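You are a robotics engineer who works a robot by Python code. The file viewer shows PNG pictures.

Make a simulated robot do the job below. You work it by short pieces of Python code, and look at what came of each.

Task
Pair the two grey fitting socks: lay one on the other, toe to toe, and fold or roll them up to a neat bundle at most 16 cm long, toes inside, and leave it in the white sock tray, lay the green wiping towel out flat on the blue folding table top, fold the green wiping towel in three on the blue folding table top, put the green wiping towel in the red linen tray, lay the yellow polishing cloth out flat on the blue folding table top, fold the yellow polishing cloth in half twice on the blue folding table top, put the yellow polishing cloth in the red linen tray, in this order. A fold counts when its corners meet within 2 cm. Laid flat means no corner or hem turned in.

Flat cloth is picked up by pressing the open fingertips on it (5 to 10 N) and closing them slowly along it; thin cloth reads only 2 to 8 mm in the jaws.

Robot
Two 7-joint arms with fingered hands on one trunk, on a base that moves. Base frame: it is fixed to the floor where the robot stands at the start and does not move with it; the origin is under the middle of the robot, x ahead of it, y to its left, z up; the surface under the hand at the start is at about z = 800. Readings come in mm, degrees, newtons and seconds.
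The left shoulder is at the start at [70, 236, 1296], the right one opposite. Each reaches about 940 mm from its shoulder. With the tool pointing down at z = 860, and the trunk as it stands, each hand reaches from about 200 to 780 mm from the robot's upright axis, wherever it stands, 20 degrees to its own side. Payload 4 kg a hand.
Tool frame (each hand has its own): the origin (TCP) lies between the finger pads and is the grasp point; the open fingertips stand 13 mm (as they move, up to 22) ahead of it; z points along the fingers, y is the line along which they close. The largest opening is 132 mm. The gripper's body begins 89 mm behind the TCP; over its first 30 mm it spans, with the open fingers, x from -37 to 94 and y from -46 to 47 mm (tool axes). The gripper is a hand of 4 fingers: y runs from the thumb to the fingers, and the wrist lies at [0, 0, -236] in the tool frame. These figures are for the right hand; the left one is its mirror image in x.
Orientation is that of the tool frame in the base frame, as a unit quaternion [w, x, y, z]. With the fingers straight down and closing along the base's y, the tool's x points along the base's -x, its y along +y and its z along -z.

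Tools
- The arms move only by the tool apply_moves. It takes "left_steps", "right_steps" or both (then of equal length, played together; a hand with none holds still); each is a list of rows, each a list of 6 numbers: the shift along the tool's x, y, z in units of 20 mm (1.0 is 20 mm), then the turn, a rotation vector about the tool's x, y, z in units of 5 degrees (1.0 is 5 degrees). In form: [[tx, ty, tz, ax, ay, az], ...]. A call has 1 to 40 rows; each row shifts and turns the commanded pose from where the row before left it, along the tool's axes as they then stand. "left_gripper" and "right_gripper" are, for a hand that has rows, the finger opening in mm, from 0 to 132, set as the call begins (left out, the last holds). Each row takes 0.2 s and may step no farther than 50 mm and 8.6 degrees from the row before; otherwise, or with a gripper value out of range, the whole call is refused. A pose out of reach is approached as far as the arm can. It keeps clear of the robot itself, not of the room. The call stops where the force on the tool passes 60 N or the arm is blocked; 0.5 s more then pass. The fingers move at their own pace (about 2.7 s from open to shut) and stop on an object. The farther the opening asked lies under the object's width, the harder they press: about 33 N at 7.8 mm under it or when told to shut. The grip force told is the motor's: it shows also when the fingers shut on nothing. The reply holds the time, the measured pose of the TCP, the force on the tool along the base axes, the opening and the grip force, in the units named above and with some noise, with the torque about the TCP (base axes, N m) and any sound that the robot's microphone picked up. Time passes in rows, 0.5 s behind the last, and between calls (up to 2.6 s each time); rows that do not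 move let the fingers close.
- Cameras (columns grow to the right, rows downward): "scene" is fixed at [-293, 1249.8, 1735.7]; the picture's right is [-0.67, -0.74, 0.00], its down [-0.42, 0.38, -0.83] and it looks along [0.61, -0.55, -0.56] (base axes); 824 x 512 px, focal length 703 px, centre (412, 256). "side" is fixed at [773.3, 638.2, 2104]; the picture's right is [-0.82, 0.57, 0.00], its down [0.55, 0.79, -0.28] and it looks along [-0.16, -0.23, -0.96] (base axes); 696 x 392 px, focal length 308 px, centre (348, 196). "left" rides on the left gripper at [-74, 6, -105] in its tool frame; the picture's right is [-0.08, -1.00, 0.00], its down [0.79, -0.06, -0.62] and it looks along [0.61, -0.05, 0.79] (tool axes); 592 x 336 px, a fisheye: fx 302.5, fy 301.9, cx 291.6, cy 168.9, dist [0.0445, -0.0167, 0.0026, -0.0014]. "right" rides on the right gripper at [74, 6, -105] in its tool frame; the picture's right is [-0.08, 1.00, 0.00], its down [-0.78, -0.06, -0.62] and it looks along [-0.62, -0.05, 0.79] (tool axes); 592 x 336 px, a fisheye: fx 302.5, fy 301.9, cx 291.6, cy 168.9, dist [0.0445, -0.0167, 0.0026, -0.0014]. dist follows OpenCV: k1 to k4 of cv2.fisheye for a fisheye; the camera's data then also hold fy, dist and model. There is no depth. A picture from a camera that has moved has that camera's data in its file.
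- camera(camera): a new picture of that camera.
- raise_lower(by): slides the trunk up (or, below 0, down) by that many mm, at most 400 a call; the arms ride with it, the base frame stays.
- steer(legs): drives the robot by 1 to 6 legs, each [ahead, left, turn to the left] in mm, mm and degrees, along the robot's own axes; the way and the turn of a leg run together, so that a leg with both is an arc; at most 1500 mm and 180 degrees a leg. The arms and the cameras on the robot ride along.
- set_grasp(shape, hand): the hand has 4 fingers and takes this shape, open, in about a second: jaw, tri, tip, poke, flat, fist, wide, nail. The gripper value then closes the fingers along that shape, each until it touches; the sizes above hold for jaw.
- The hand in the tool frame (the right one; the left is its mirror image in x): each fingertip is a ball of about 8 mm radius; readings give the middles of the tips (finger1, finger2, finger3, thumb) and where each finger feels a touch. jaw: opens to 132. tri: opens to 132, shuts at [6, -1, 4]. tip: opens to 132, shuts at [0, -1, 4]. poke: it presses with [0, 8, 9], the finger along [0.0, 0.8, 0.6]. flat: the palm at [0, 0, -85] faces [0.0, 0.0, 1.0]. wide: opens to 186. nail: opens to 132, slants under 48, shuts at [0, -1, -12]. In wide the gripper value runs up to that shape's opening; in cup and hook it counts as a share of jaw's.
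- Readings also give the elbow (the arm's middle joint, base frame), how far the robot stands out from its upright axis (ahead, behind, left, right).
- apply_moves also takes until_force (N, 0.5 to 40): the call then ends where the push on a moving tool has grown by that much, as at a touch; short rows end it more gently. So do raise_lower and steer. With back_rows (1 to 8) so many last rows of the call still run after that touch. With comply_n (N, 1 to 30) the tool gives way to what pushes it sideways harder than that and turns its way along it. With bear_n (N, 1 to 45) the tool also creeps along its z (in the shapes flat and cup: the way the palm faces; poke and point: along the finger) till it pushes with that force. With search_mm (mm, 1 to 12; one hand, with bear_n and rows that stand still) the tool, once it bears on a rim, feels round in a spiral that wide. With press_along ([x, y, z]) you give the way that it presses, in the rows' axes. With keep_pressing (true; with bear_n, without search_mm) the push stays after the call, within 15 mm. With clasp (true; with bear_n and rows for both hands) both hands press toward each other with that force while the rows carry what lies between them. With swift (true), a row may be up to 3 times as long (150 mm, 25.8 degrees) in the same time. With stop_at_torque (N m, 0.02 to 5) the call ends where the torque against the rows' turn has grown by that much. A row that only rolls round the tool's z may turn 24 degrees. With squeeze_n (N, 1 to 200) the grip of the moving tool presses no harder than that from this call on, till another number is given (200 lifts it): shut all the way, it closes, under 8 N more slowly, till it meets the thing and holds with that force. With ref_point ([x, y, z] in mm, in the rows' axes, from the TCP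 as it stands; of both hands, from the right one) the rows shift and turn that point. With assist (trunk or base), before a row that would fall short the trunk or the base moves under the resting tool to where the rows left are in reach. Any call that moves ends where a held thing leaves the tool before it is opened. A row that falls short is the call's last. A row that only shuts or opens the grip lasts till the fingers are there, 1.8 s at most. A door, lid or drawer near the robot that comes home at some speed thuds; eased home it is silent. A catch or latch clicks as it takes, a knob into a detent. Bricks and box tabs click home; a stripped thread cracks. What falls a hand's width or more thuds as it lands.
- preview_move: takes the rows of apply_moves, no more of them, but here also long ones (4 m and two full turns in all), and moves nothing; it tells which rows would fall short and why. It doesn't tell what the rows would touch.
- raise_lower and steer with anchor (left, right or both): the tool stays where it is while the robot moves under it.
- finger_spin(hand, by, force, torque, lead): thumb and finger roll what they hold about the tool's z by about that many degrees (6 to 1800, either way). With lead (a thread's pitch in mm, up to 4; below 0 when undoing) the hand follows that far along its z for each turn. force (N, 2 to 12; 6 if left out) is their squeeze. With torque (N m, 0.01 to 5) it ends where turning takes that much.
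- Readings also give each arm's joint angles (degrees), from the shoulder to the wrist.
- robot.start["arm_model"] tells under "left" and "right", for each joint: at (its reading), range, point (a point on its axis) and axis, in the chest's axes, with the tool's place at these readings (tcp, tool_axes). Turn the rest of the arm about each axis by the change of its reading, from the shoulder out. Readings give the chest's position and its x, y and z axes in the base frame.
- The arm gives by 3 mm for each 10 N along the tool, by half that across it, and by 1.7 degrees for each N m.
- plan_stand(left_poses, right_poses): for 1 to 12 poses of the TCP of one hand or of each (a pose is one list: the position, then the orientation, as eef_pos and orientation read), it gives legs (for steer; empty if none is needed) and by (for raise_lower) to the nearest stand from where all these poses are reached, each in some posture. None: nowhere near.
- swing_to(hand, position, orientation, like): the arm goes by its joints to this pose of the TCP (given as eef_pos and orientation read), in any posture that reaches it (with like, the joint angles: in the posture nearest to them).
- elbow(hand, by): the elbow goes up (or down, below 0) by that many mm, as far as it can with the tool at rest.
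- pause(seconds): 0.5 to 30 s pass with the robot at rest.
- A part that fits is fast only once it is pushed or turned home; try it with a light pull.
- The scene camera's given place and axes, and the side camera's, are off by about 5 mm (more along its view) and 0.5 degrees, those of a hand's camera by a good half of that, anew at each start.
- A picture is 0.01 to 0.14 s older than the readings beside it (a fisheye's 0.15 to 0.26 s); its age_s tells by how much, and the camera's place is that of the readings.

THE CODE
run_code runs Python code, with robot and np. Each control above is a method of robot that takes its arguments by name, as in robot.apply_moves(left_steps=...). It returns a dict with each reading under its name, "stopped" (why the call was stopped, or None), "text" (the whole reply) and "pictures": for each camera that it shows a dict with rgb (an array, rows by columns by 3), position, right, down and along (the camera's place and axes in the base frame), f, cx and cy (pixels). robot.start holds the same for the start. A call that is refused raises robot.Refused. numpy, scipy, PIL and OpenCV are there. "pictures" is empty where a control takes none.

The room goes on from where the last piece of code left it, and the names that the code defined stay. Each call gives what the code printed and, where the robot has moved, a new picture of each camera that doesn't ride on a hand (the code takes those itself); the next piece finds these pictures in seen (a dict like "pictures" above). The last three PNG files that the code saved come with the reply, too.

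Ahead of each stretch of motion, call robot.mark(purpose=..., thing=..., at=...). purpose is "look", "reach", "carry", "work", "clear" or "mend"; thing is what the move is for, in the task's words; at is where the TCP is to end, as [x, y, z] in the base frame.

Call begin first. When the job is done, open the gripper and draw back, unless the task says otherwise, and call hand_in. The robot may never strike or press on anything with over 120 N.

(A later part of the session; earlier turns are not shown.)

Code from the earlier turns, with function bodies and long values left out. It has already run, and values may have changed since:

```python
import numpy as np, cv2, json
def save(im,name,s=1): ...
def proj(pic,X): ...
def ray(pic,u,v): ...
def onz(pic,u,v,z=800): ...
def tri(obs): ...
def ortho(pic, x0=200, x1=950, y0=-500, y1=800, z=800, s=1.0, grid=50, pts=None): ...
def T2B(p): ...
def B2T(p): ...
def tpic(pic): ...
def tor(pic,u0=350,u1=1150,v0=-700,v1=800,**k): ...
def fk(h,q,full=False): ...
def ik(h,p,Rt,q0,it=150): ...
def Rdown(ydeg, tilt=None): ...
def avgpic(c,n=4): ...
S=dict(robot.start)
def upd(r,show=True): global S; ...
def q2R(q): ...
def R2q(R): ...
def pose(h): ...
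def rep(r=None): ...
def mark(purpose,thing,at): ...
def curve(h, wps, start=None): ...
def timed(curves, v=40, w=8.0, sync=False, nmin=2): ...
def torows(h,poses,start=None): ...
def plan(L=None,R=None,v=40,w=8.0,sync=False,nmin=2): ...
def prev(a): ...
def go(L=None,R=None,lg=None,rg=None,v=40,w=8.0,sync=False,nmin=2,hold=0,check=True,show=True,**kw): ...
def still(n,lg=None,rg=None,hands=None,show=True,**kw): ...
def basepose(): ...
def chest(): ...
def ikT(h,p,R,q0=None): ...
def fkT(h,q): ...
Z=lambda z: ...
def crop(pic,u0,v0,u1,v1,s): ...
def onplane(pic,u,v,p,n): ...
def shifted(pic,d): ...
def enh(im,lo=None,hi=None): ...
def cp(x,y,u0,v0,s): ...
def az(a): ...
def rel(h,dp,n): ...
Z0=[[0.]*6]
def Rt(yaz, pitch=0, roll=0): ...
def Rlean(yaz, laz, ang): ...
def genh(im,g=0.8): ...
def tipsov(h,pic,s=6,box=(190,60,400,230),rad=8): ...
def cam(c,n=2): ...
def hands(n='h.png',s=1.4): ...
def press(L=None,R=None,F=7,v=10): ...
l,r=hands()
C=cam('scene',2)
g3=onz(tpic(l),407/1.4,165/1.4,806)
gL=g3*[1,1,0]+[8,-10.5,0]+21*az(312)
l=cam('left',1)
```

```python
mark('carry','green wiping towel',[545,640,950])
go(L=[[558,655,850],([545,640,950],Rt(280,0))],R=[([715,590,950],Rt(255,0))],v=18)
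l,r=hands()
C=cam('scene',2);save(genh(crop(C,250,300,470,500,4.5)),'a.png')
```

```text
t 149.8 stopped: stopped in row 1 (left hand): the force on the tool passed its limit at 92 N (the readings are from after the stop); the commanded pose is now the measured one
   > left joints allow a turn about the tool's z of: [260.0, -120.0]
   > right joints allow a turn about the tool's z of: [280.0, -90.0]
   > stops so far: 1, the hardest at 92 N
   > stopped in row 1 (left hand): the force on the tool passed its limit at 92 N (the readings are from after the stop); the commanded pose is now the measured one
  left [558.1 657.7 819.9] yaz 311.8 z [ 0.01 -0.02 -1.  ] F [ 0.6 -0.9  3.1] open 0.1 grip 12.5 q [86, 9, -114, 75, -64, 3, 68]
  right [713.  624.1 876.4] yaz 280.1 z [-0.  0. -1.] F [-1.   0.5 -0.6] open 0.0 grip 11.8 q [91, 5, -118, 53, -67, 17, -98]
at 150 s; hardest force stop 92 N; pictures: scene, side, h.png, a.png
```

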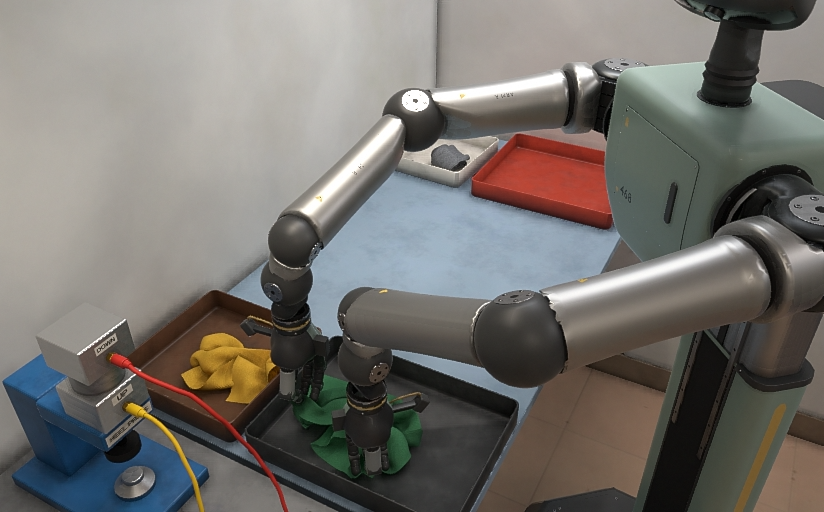

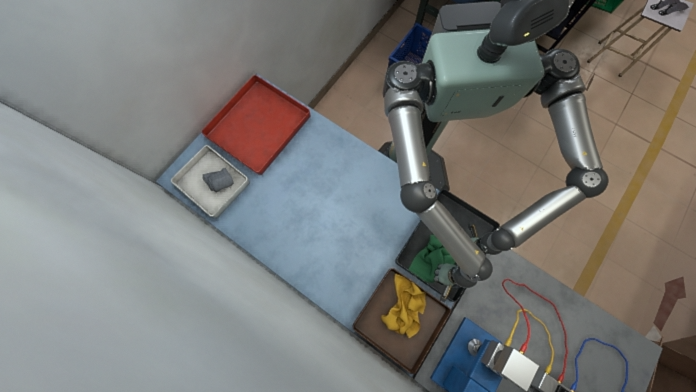

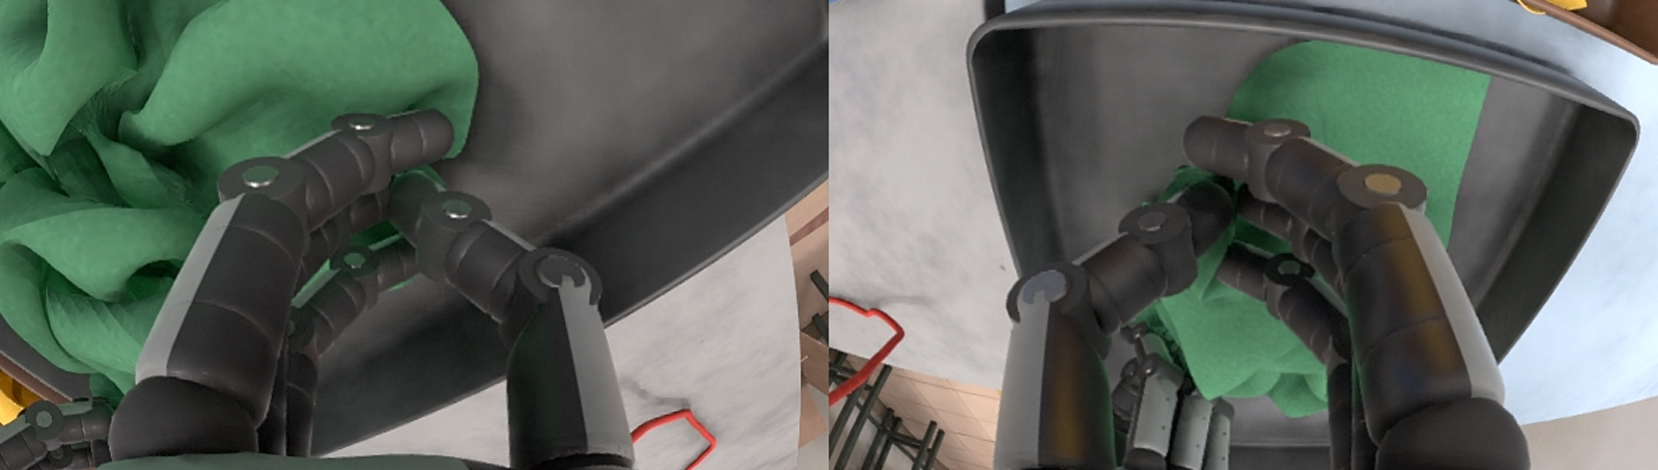

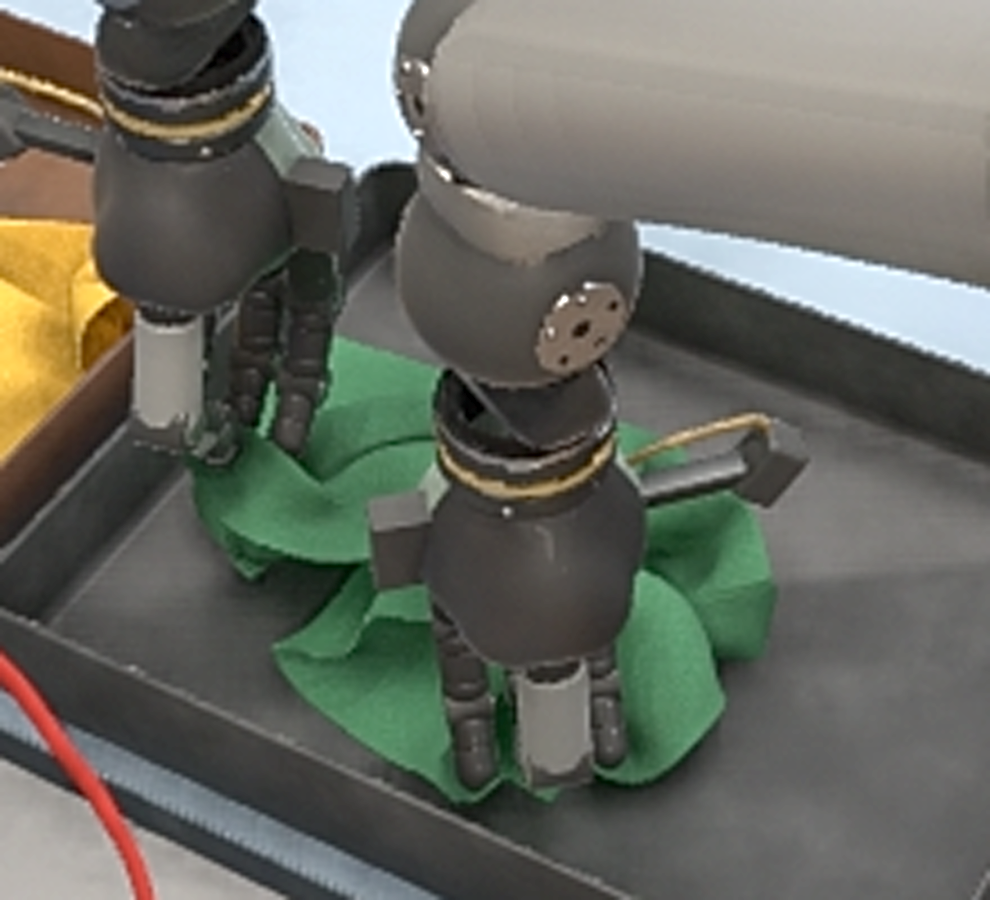

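```python
print(S['text'])
upd(robot.apply_moves(left_steps=rel('left',Z(4),4)+rel('left',Z(20),5),until_force=12))
print(S['left_fingertips'])
l,r=hands()
C=cam('scene',2);save(genh(crop(C,250,300,470,500,4.5)),'a.png')
```

```text
time: 149.8
left_eef_pos: [299.5, 808.9, 819.9]
left_orientation: [0.009, 0.858, 0.514, 0.005]
left_contact_force: [0.9, -0.6, 3.1]
left_ft_torque: [0.02, -0.01, -0.03]
left_opening: 0.1
left_finger_force: 12.5
left_shape: jaw
left_fingertips: [[-23.3, -3.8, 2.8], [0.0, 7.6, 6.1], [23.4, -2.2, 4.0], [0.0, -2.2, 2.9]]
left_joint angles: [85.9, 9.4, -114.3, 74.9, -63.6, 2.7, 68.0]
left_elbow: [34.8, 796.3, 1254.5]
right_eef_pos: [456.6, 830.3, 876.4]
right_orientation: [-0.001, 0.966, 0.26, -0.001]
right_contact_force: [-1.1, 0.1, -0.6]
right_ft_torque: [-0.01, -0.01, -0.02]
right_opening: 0.0
right_finger_force: 11.8
right_shape: jaw
right_fingertips: [[23.1, -2.7, 2.8], [0.1, 10.3, 5.3], [-22.9, 0.4, 2.9], [-0.3, -8.3, 2.0]]
right_joint angles: [90.9, 5.0, -117.9, 53.2, -67.3, 16.9, -97.9]
right_elbow: [473.2, 553.6, 1283.5]
left joints allow a turn about the tool's z of: [260.0, -120.0]
right joints allow a turn about the tool's z of: [280.0, -90.0]
trunk travel left (down, up): [-772.0, 168.0]
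robot x, y, heading: [62.7, 298.7, 60.5]
stands out: [740.0, 288.0, 344.0, 323.0]
chest position: [63.7, 308.1, 1292.4]
chest axes: [[0.4882, 0.8727, -0.0045], [-0.8727, 0.4882, 0.0], [0.0022, 0.004, 1.0]]
stops so far: 1, the hardest at 92 N
stopped in row 1 (left hand): the force on the tool passed its limit at 92 N (the readings are from after the stop); the commanded pose is now the measured one
t 152.2 stopped: None
   > left joints allow a turn about the tool's z of: [260.0, -110.0]
   > stops so far: 1, the hardest at 92 N
  left [558.1 658.1 842.9] yaz 311.8 z [ 0.02 -0.02 -1.  ] F [ 0.9 -1.1 -0.2] open 0.1 grip 11.9 q [88, 10, -113, 77, -66, 3, 69]
  right [712.9 623.6 876.5] yaz 280.1 z [-0.  0. -1.] F [-0.5 -1.  -0.7] open 0.0 grip 11.9 q [91, 5, -118, 54, -67, 17, -98]
[[-22.6, 3.0, 5.1], [-0.1, 6.6, 5.4], [23.1, 2.9, 4.6], [-0.1, -5.3, 4.2]]
at 154 s; pictures: scene, side, h.png, a.png
```

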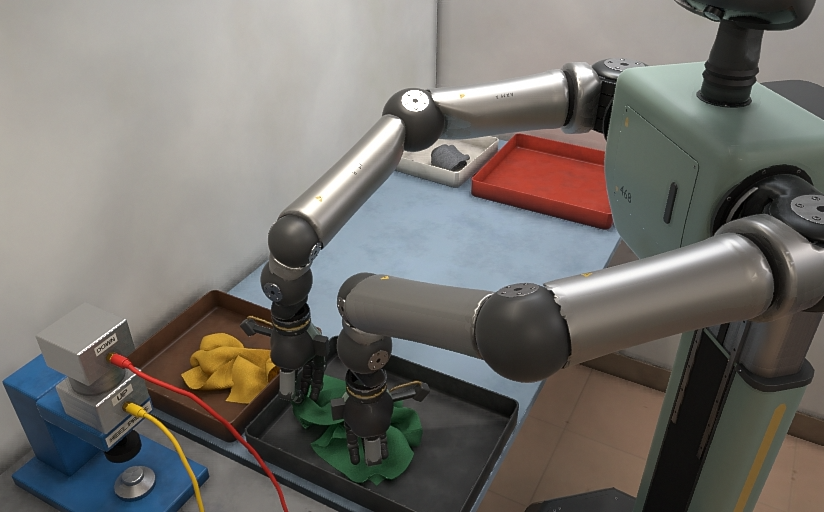

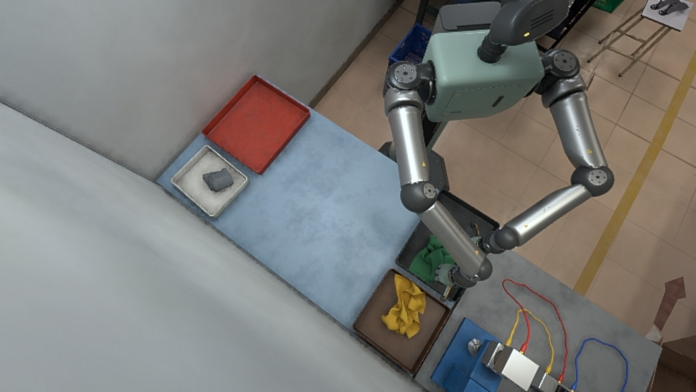

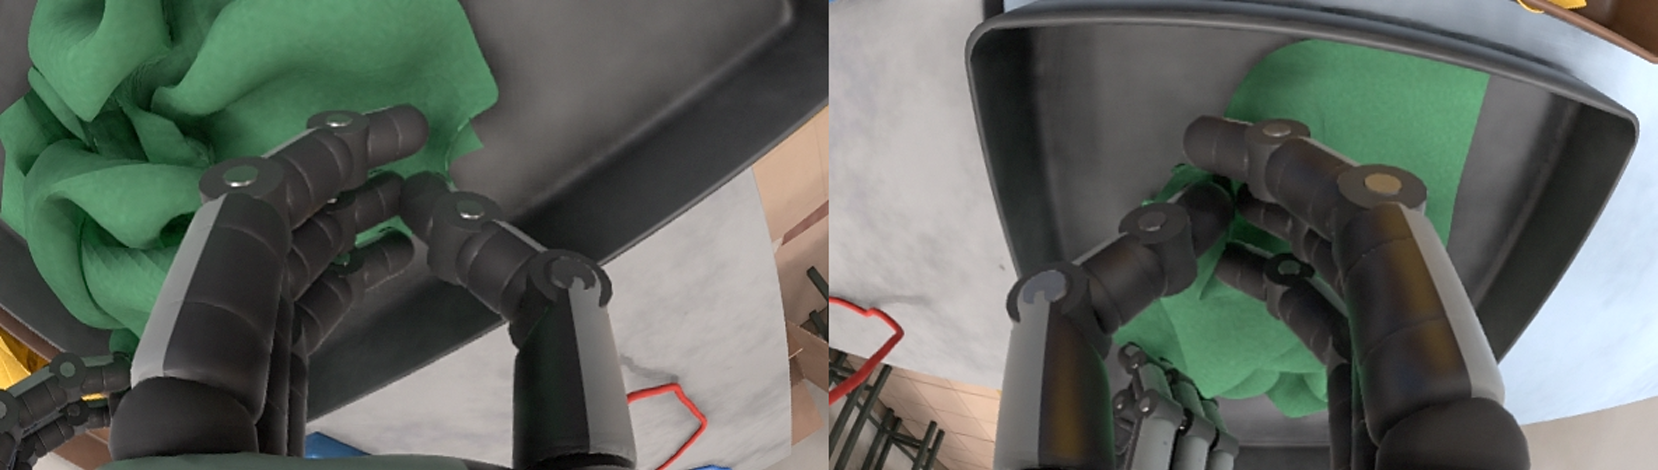

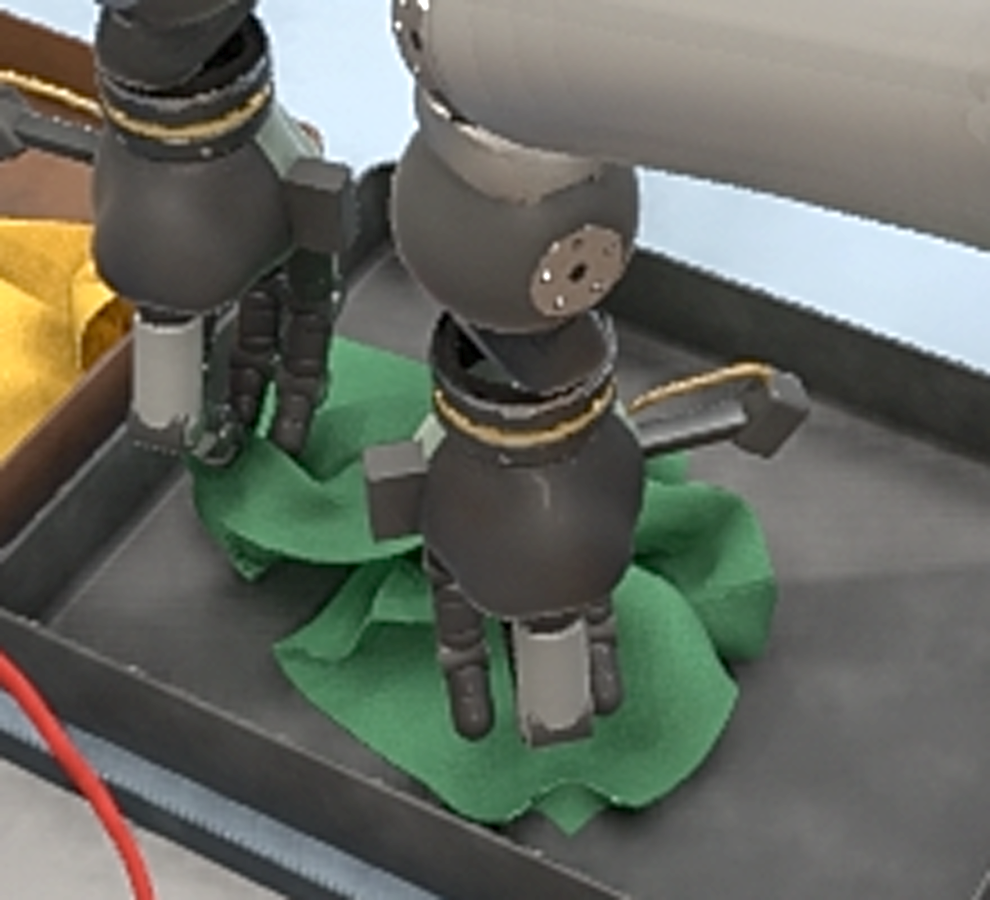

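```python
mark('mend','green wiping towel (near corner)',[550,660,865])
go(L=[[552,660,866]],lg=38,v=6)
l=cam('left',3);r=cam('right',2);C=cam('scene',3)
save(genh(crop(l,100,0,450,220,4),0.7),'a.png');save(genh(crop(C,300,420,430,500,9)),'b.png')
k=dict(u0=490,u1=680,v0=540,v1=730,s=4,z=807)
save(np.hstack([genh(tor(l,**k)),genh(tor(C,**k))]),'c.png')
```

```text
t 155.6 stopped: None
   > left joints allow a turn about the tool's z of: [260.0, -110.0]
   > stops so far: 1, the hardest at 92 N
  left [550.3 658.4 867.1] yaz 311.8 z [ 0.02 -0.02 -1.  ] F [ 0.6  0.1 -0.2] open 37.3 grip 0.0 q [90, 12, -111, 81, -68, 4, 70]
  right [712.9 623.7 876.4] yaz 280.1 z [-0.  0. -1.] F [0.1 1.  0.5] open 0.0 grip 12.0 q [91, 5, -118, 54, -67, 17, -98]
at 156 s; pictures: scene, side, a.png, b.png, c.png
```

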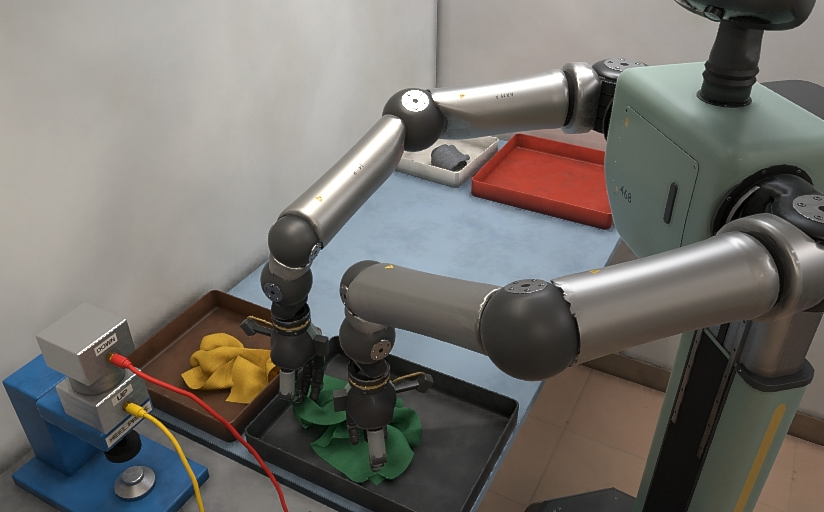

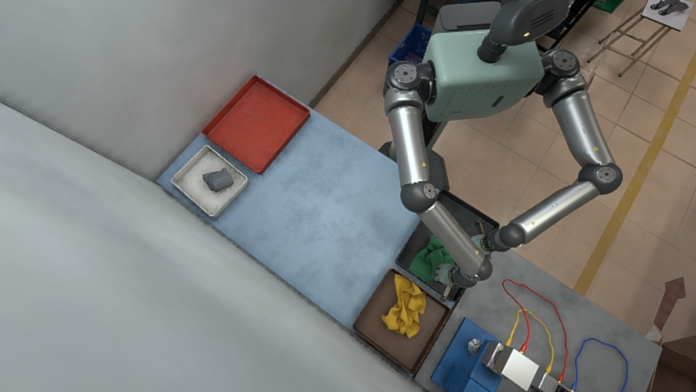

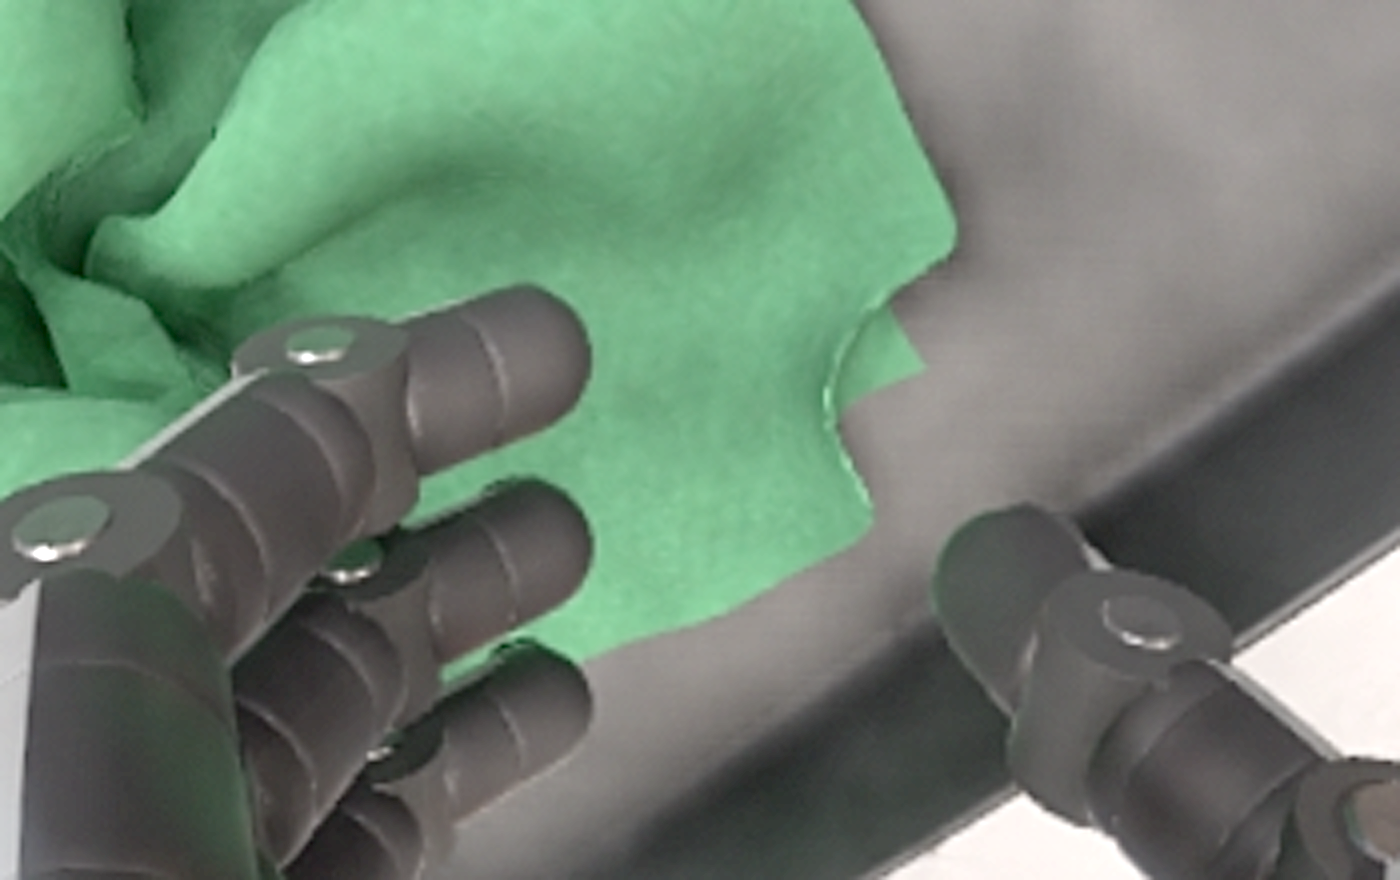

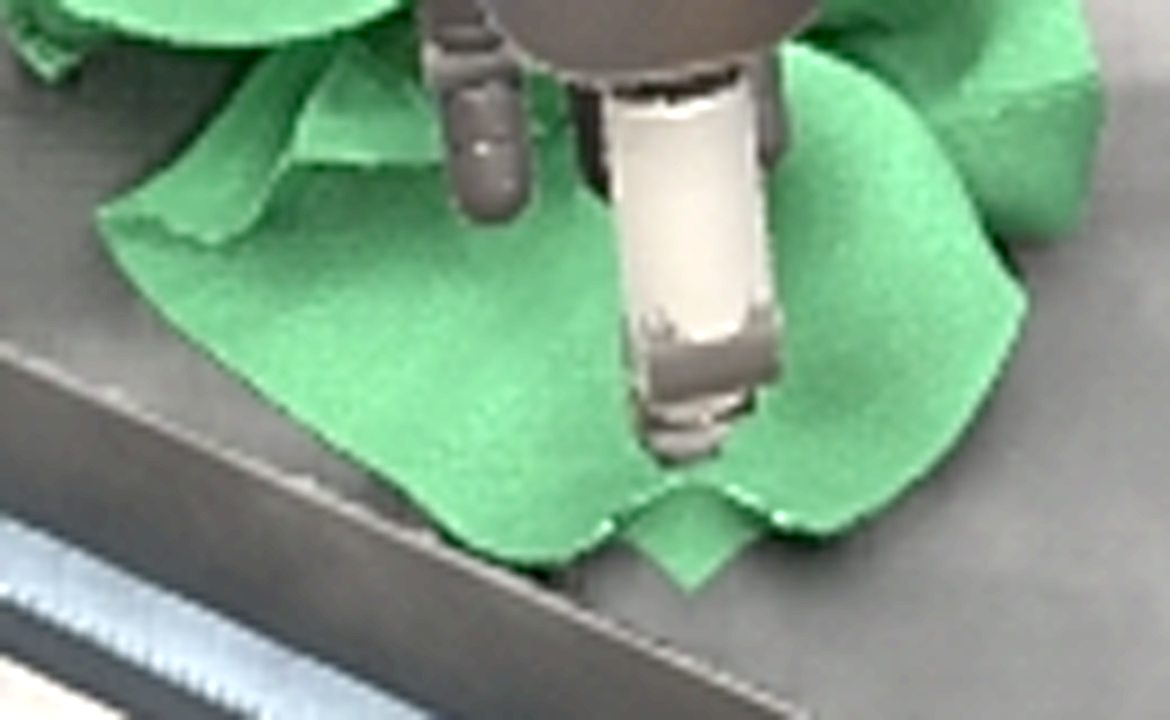

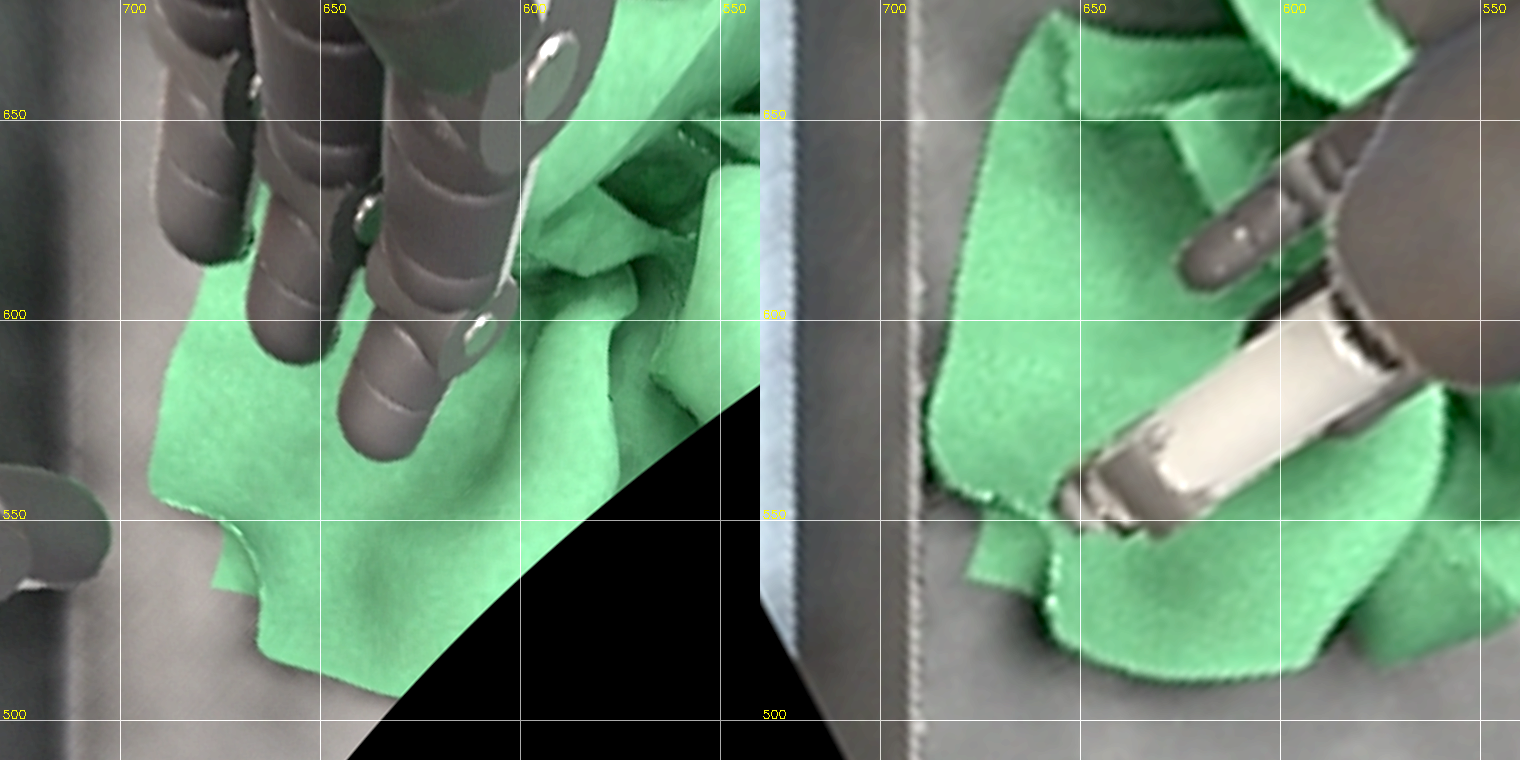

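```python
gL=np.array([535.5,676,0])+28*az(318)
mark('reach','green wiping towel (near corner)',gL+Z(818))
go(L=[(gL+Z(840),Rt(318,0))],v=12,show=False)
press(L=gL+Z(821),F=6)
l=cam('left',1);save(genh(crop(l,150,60,420,230,4),0.6),'a.png')
still(9,lg=0,bear_n=6,squeeze_n=7)
print(S['left_fingertips'])
l=cam('left',1);save(genh(crop(l,150,60,420,230,4),0.6),'b.png')
```

```text
t 158.6 stopped: None
   > left_mean force: [0.08, 0.42, 3.31]
   > right_mean force: [0.0, -0.08, -0.3]
   > left joints allow a turn about the tool's z of: [260.0, -110.0]
   > stops so far: 1, the hardest at 92 N
  left [557.  656.2 820.1] yaz 317.8 z [ 0. -0. -1.] F [0.5 0.3 6.5] open 37.8 grip 0.0 q [85, 9, -112, 74, -66, 1, 73]
  right [711.6 622.1 876.2] yaz 280.1 z [-0.  0. -1.] F [0.2 0.2 0.4] open 0.0 grip 11.6 q [91, 5, -118, 54, -67, 17, -98]
left torque in tool axes [-0.01 -0.04 -0.03]
t 161.7 stopped: None
   > left_mean force: [0.35, -0.18, 6.4]
   > right_mean force: [0.1, -0.1, -0.11]
   > left joints allow a turn about the tool's z of: [260.0, -110.0]
   > stops so far: 1, the hardest at 92 N
  left [558.5 654.4 818.6] yaz 318.0 z [ 0. -0. -1.] F [ 0.5 -1.2  6.7] open 1.5 grip 1.8 q [85, 9, -112, 74, -66, 1, 73]
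  right [711.9 622.  876. ] yaz 280.0 z [-0.  0. -1.] F [ 0.6 -0.3 -0.5] open 0.0 grip 12.1 q [91, 5, -118, 53, -67, 17, -98]
[[-22.7, 0.1, 5.4], [-1.0, 6.0, 5.0], [23.1, 3.8, 4.9], [0.1, -15.2, 3.1]]
at 162 s; pictures: scene, side, a.png, b.png
```

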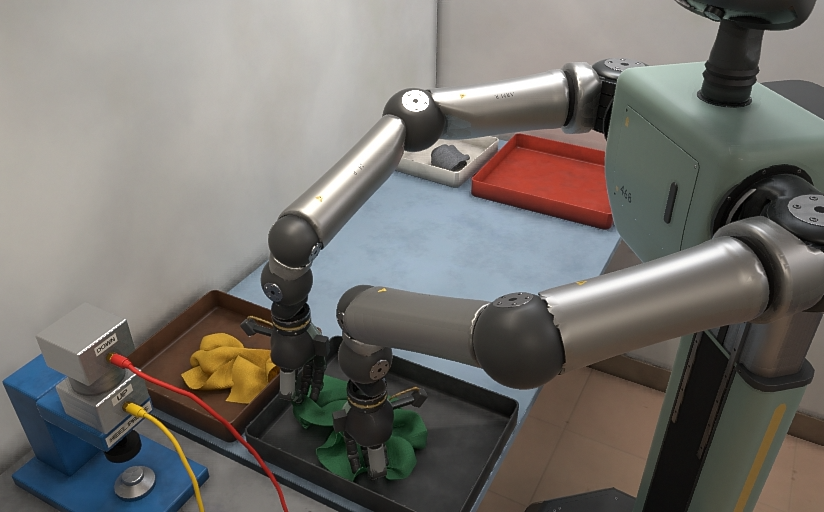

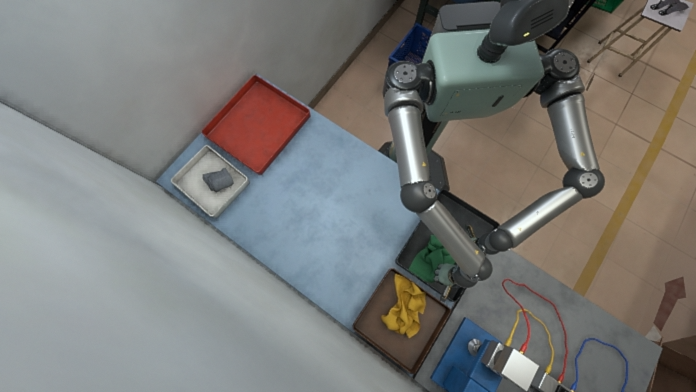

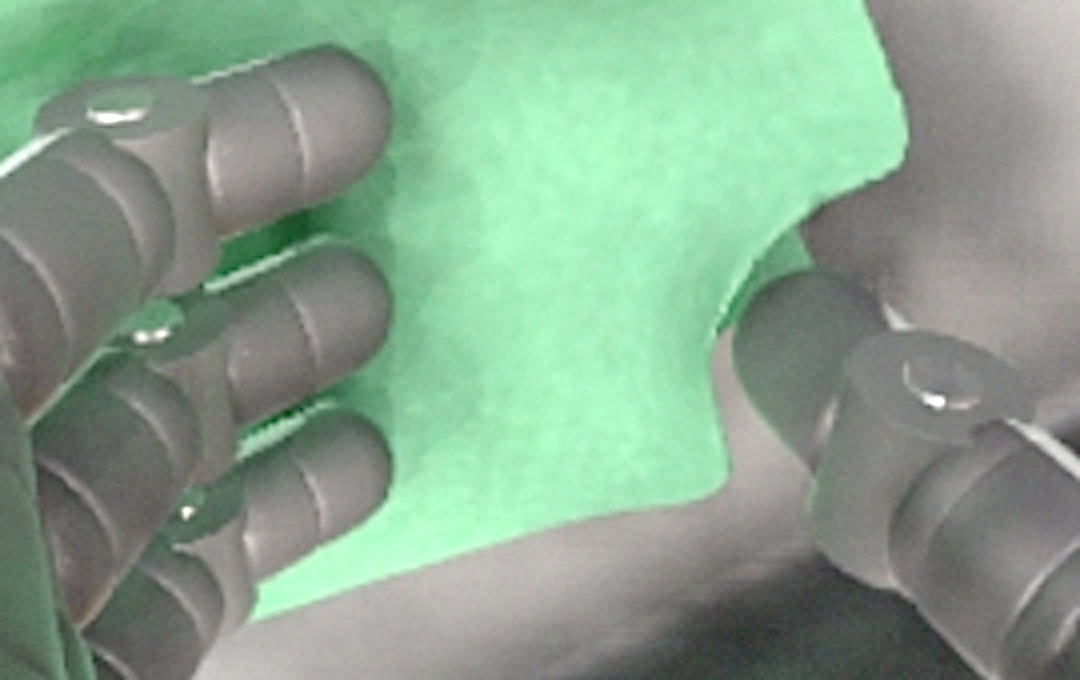

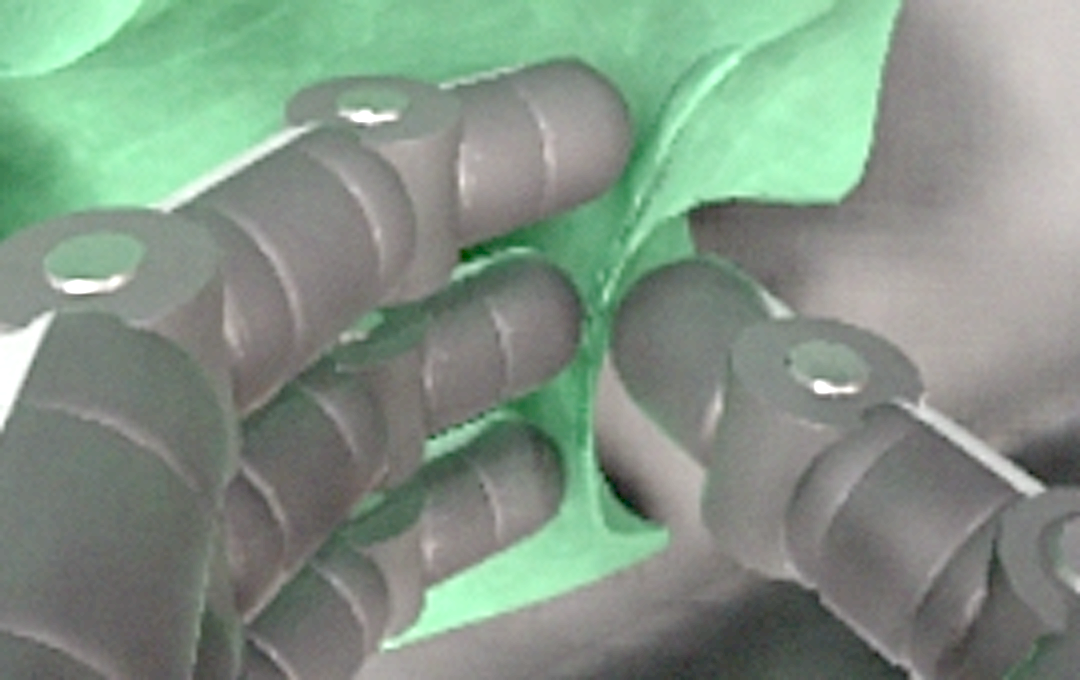

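```python
def liftoff(hs,h1=5,h2=20):
    a={h+'_steps':Z0*2+rel(h,Z(h1),4)+rel(h,Z(h2),4) for h in hs}
    return upd(robot.apply_moves(**a,until_force=15))
mark('carry','green wiping towel',[558,654,845])
liftoff(['left'])
print(S['left_fingertips'])
l,r=hands()
C=cam('scene',2);save(genh(crop(C,250,300,470,500,4.5)),'a.png')
```

```text
t 164.5 stopped: None
   > left joints allow a turn about the tool's z of: [270.0, -100.0]
   > stops so far: 1, the hardest at 92 N
  left [556.1 657.7 840.2] yaz 318.0 z [ 0. -0. -1.] F [-0.   0.2 -0.2] open 0.5 grip 6.7 q [86, 10, -111, 76, -68, 2, 74]
  right [711.9 622.4 876.1] yaz 280.0 z [-0.  0. -1.] F [-0.  -0.6 -0.4] open 0.0 grip 11.6 q [91, 5, -118, 54, -67, 17, -98]
[[-22.7, 0.1, 5.4], [-0.1, 6.6, 5.8], [22.8, 1.3, 5.4], [-0.5, -12.9, 2.9]]
at 165 s; pictures: scene, side, h.png, a.png
```

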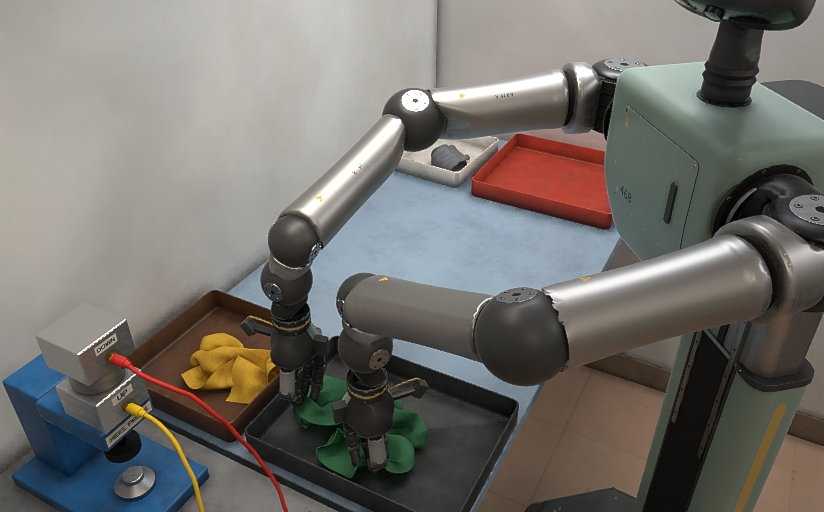

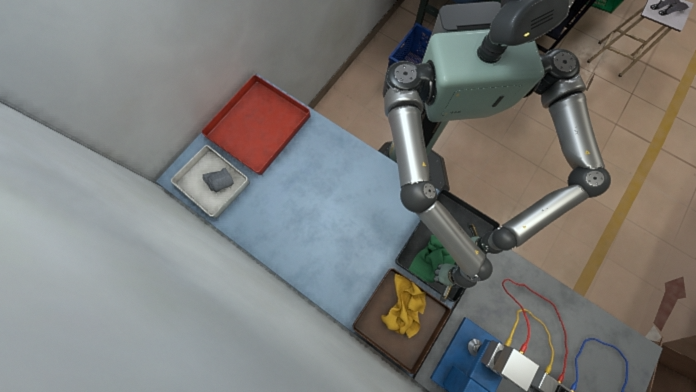

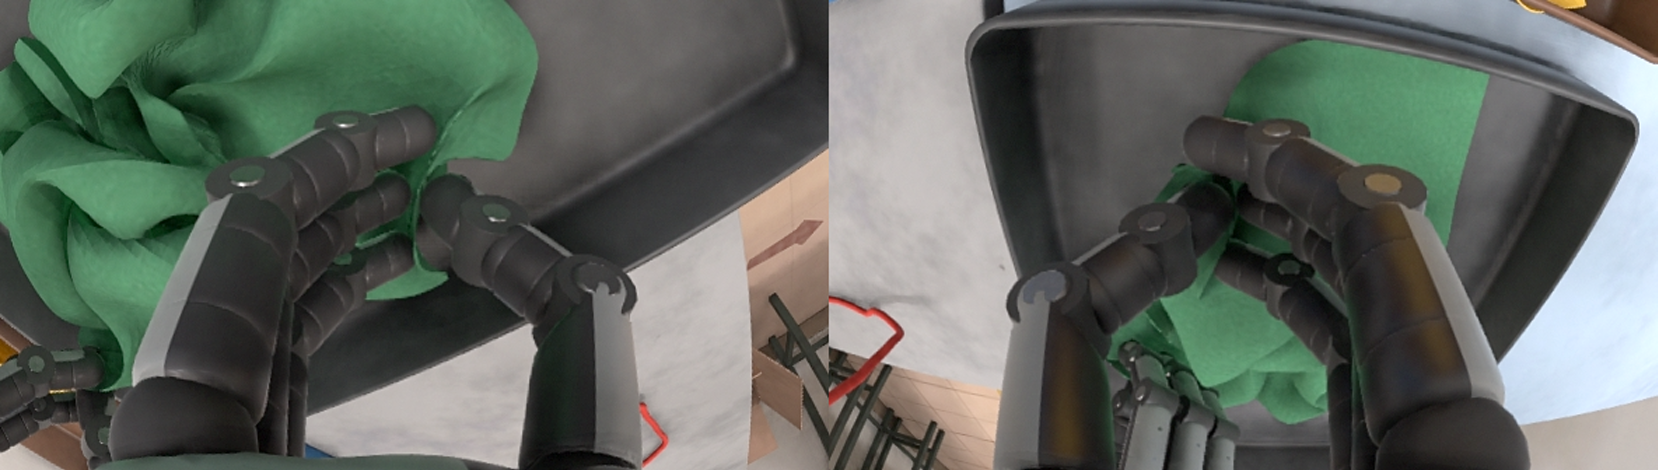

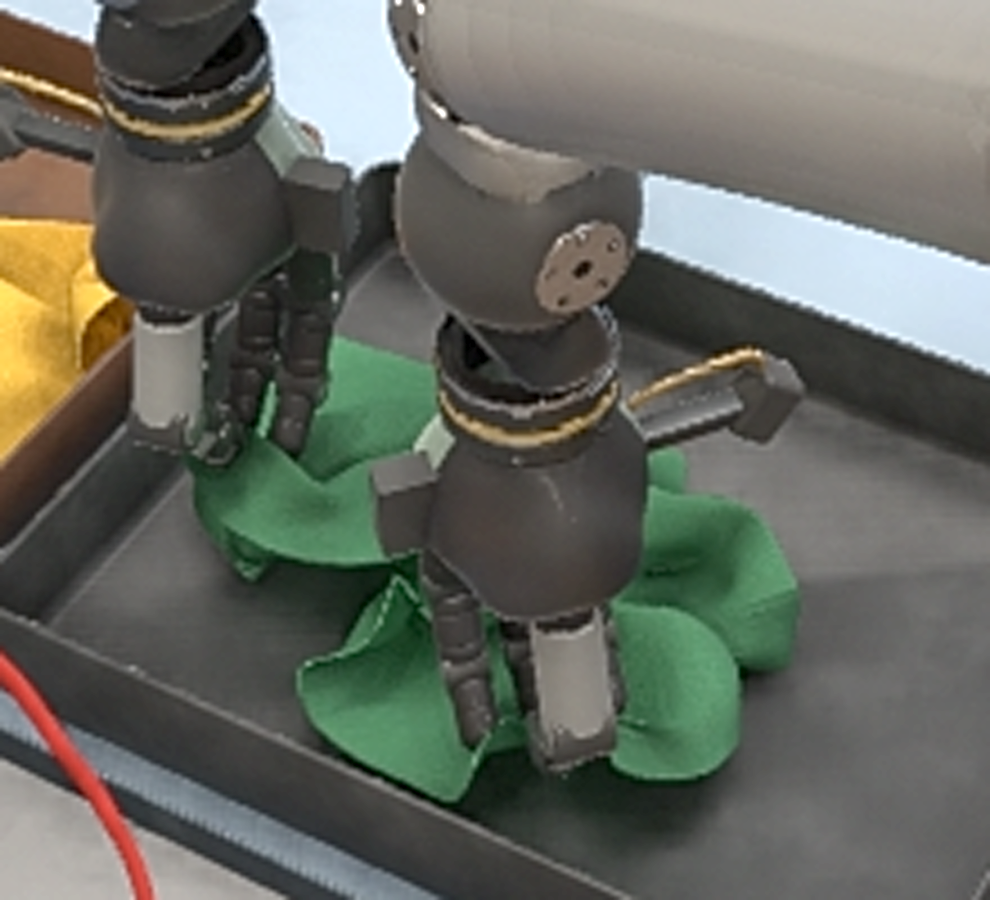

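```python
def RF(f,lft,z):
    b,hd=basepose();return np.array([b[0],b[1],z])+f*az(hd)+lft*az(hd+90)
hd=basepose()[1]
mark('carry','green wiping towel',RF(520,110,1200))
go(L=[([540,650,930],Rt(285,0)),(RF(520,110,1200),Rt(180+hd,-20))],R=[([695,590,945],Rt(258,0)),(RF(520,-110,1200),Rt(180+hd,-20))],v=25,sync=True)
l,r=hands()
```

```text
t 169.1 stopped: None
   > left joints allow a turn about the tool's z of: [180.0, -170.0]
   > right joints allow a turn about the tool's z of: [170.0, -170.0]
   > stops so far: 1, the hardest at 92 N
  left [ 485.6  678.3 1199.7] yaz 220.7 z [ 0.26  0.23 -0.94] F [-0.4  0.7 -0.5] open 0.2 grip 6.9 q [139, 27, -111, 116, -72, 19, -2]
  right [ 628.6  513.5 1200.1] yaz 220.7 z [ 0.26  0.22 -0.94] F [-0.5  0.2 -0.5] open 0.0 grip 12.0 q [139, 28, -112, 117, -72, 19, -3]
at 169 s; pictures: scene, side, h.png
```

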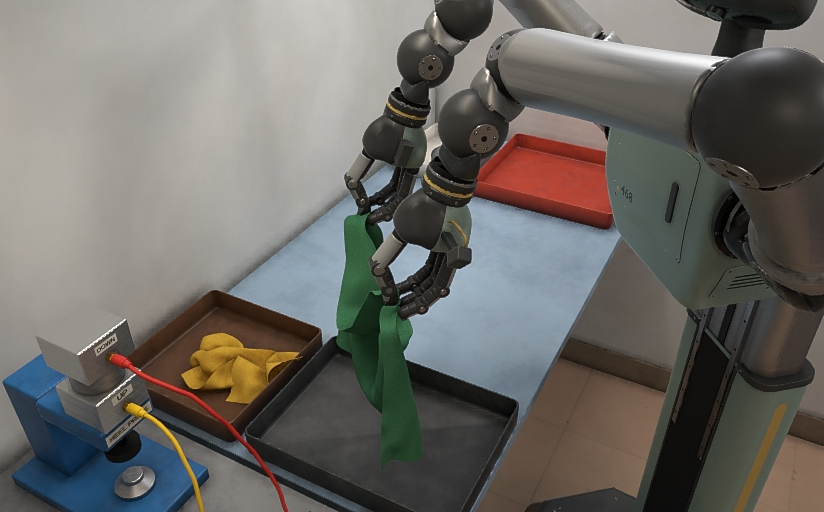

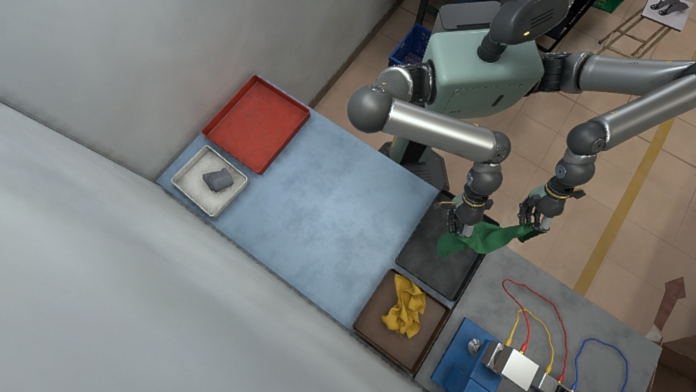

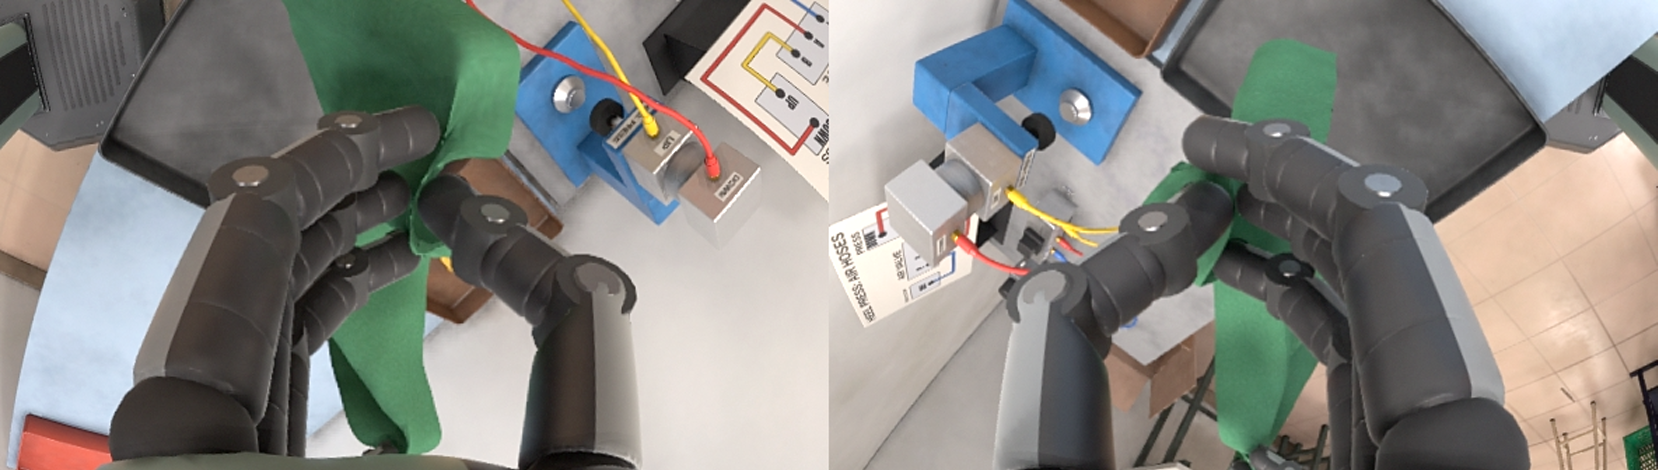

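```python
C=cam('scene',3);Sd=cam('side',3)
save(genh(crop(C,300,190,470,480,4),0.7),'a.png');save(genh(crop(Sd,420,180,570,280,8),0.7),'b.png')
pl,_=pose('left');pr,_=pose('right');e=(pr-pl)/np.linalg.norm(pr-pl);nn=np.cross(e,[0,0,1]);Ct=tpic(C)
for px in [(383,462),(420,458),(338,345),(382,412),(345,220),(378,293),(365,300),(340,330)]:
    X=onplane(Ct,*px,pl,nn);print(px,np.round(X),round((X-pl)@e))
```

```text
(383, 462) [609. 536. 667.] 188
(420, 458) [ 420.  754. 1018.] -101
(338, 345) [1109.  -40.  302.] 949
(382, 412) [604. 542. 810.] 180
(345, 220) [852. 256. 980.] 559
(378, 293) [ 603.  543. 1074.] 179
(365, 300) [699. 433. 950.] 324
(340, 330) [1042.   37.  445.] 848
at 171 s; pictures: a.png, b.png
```

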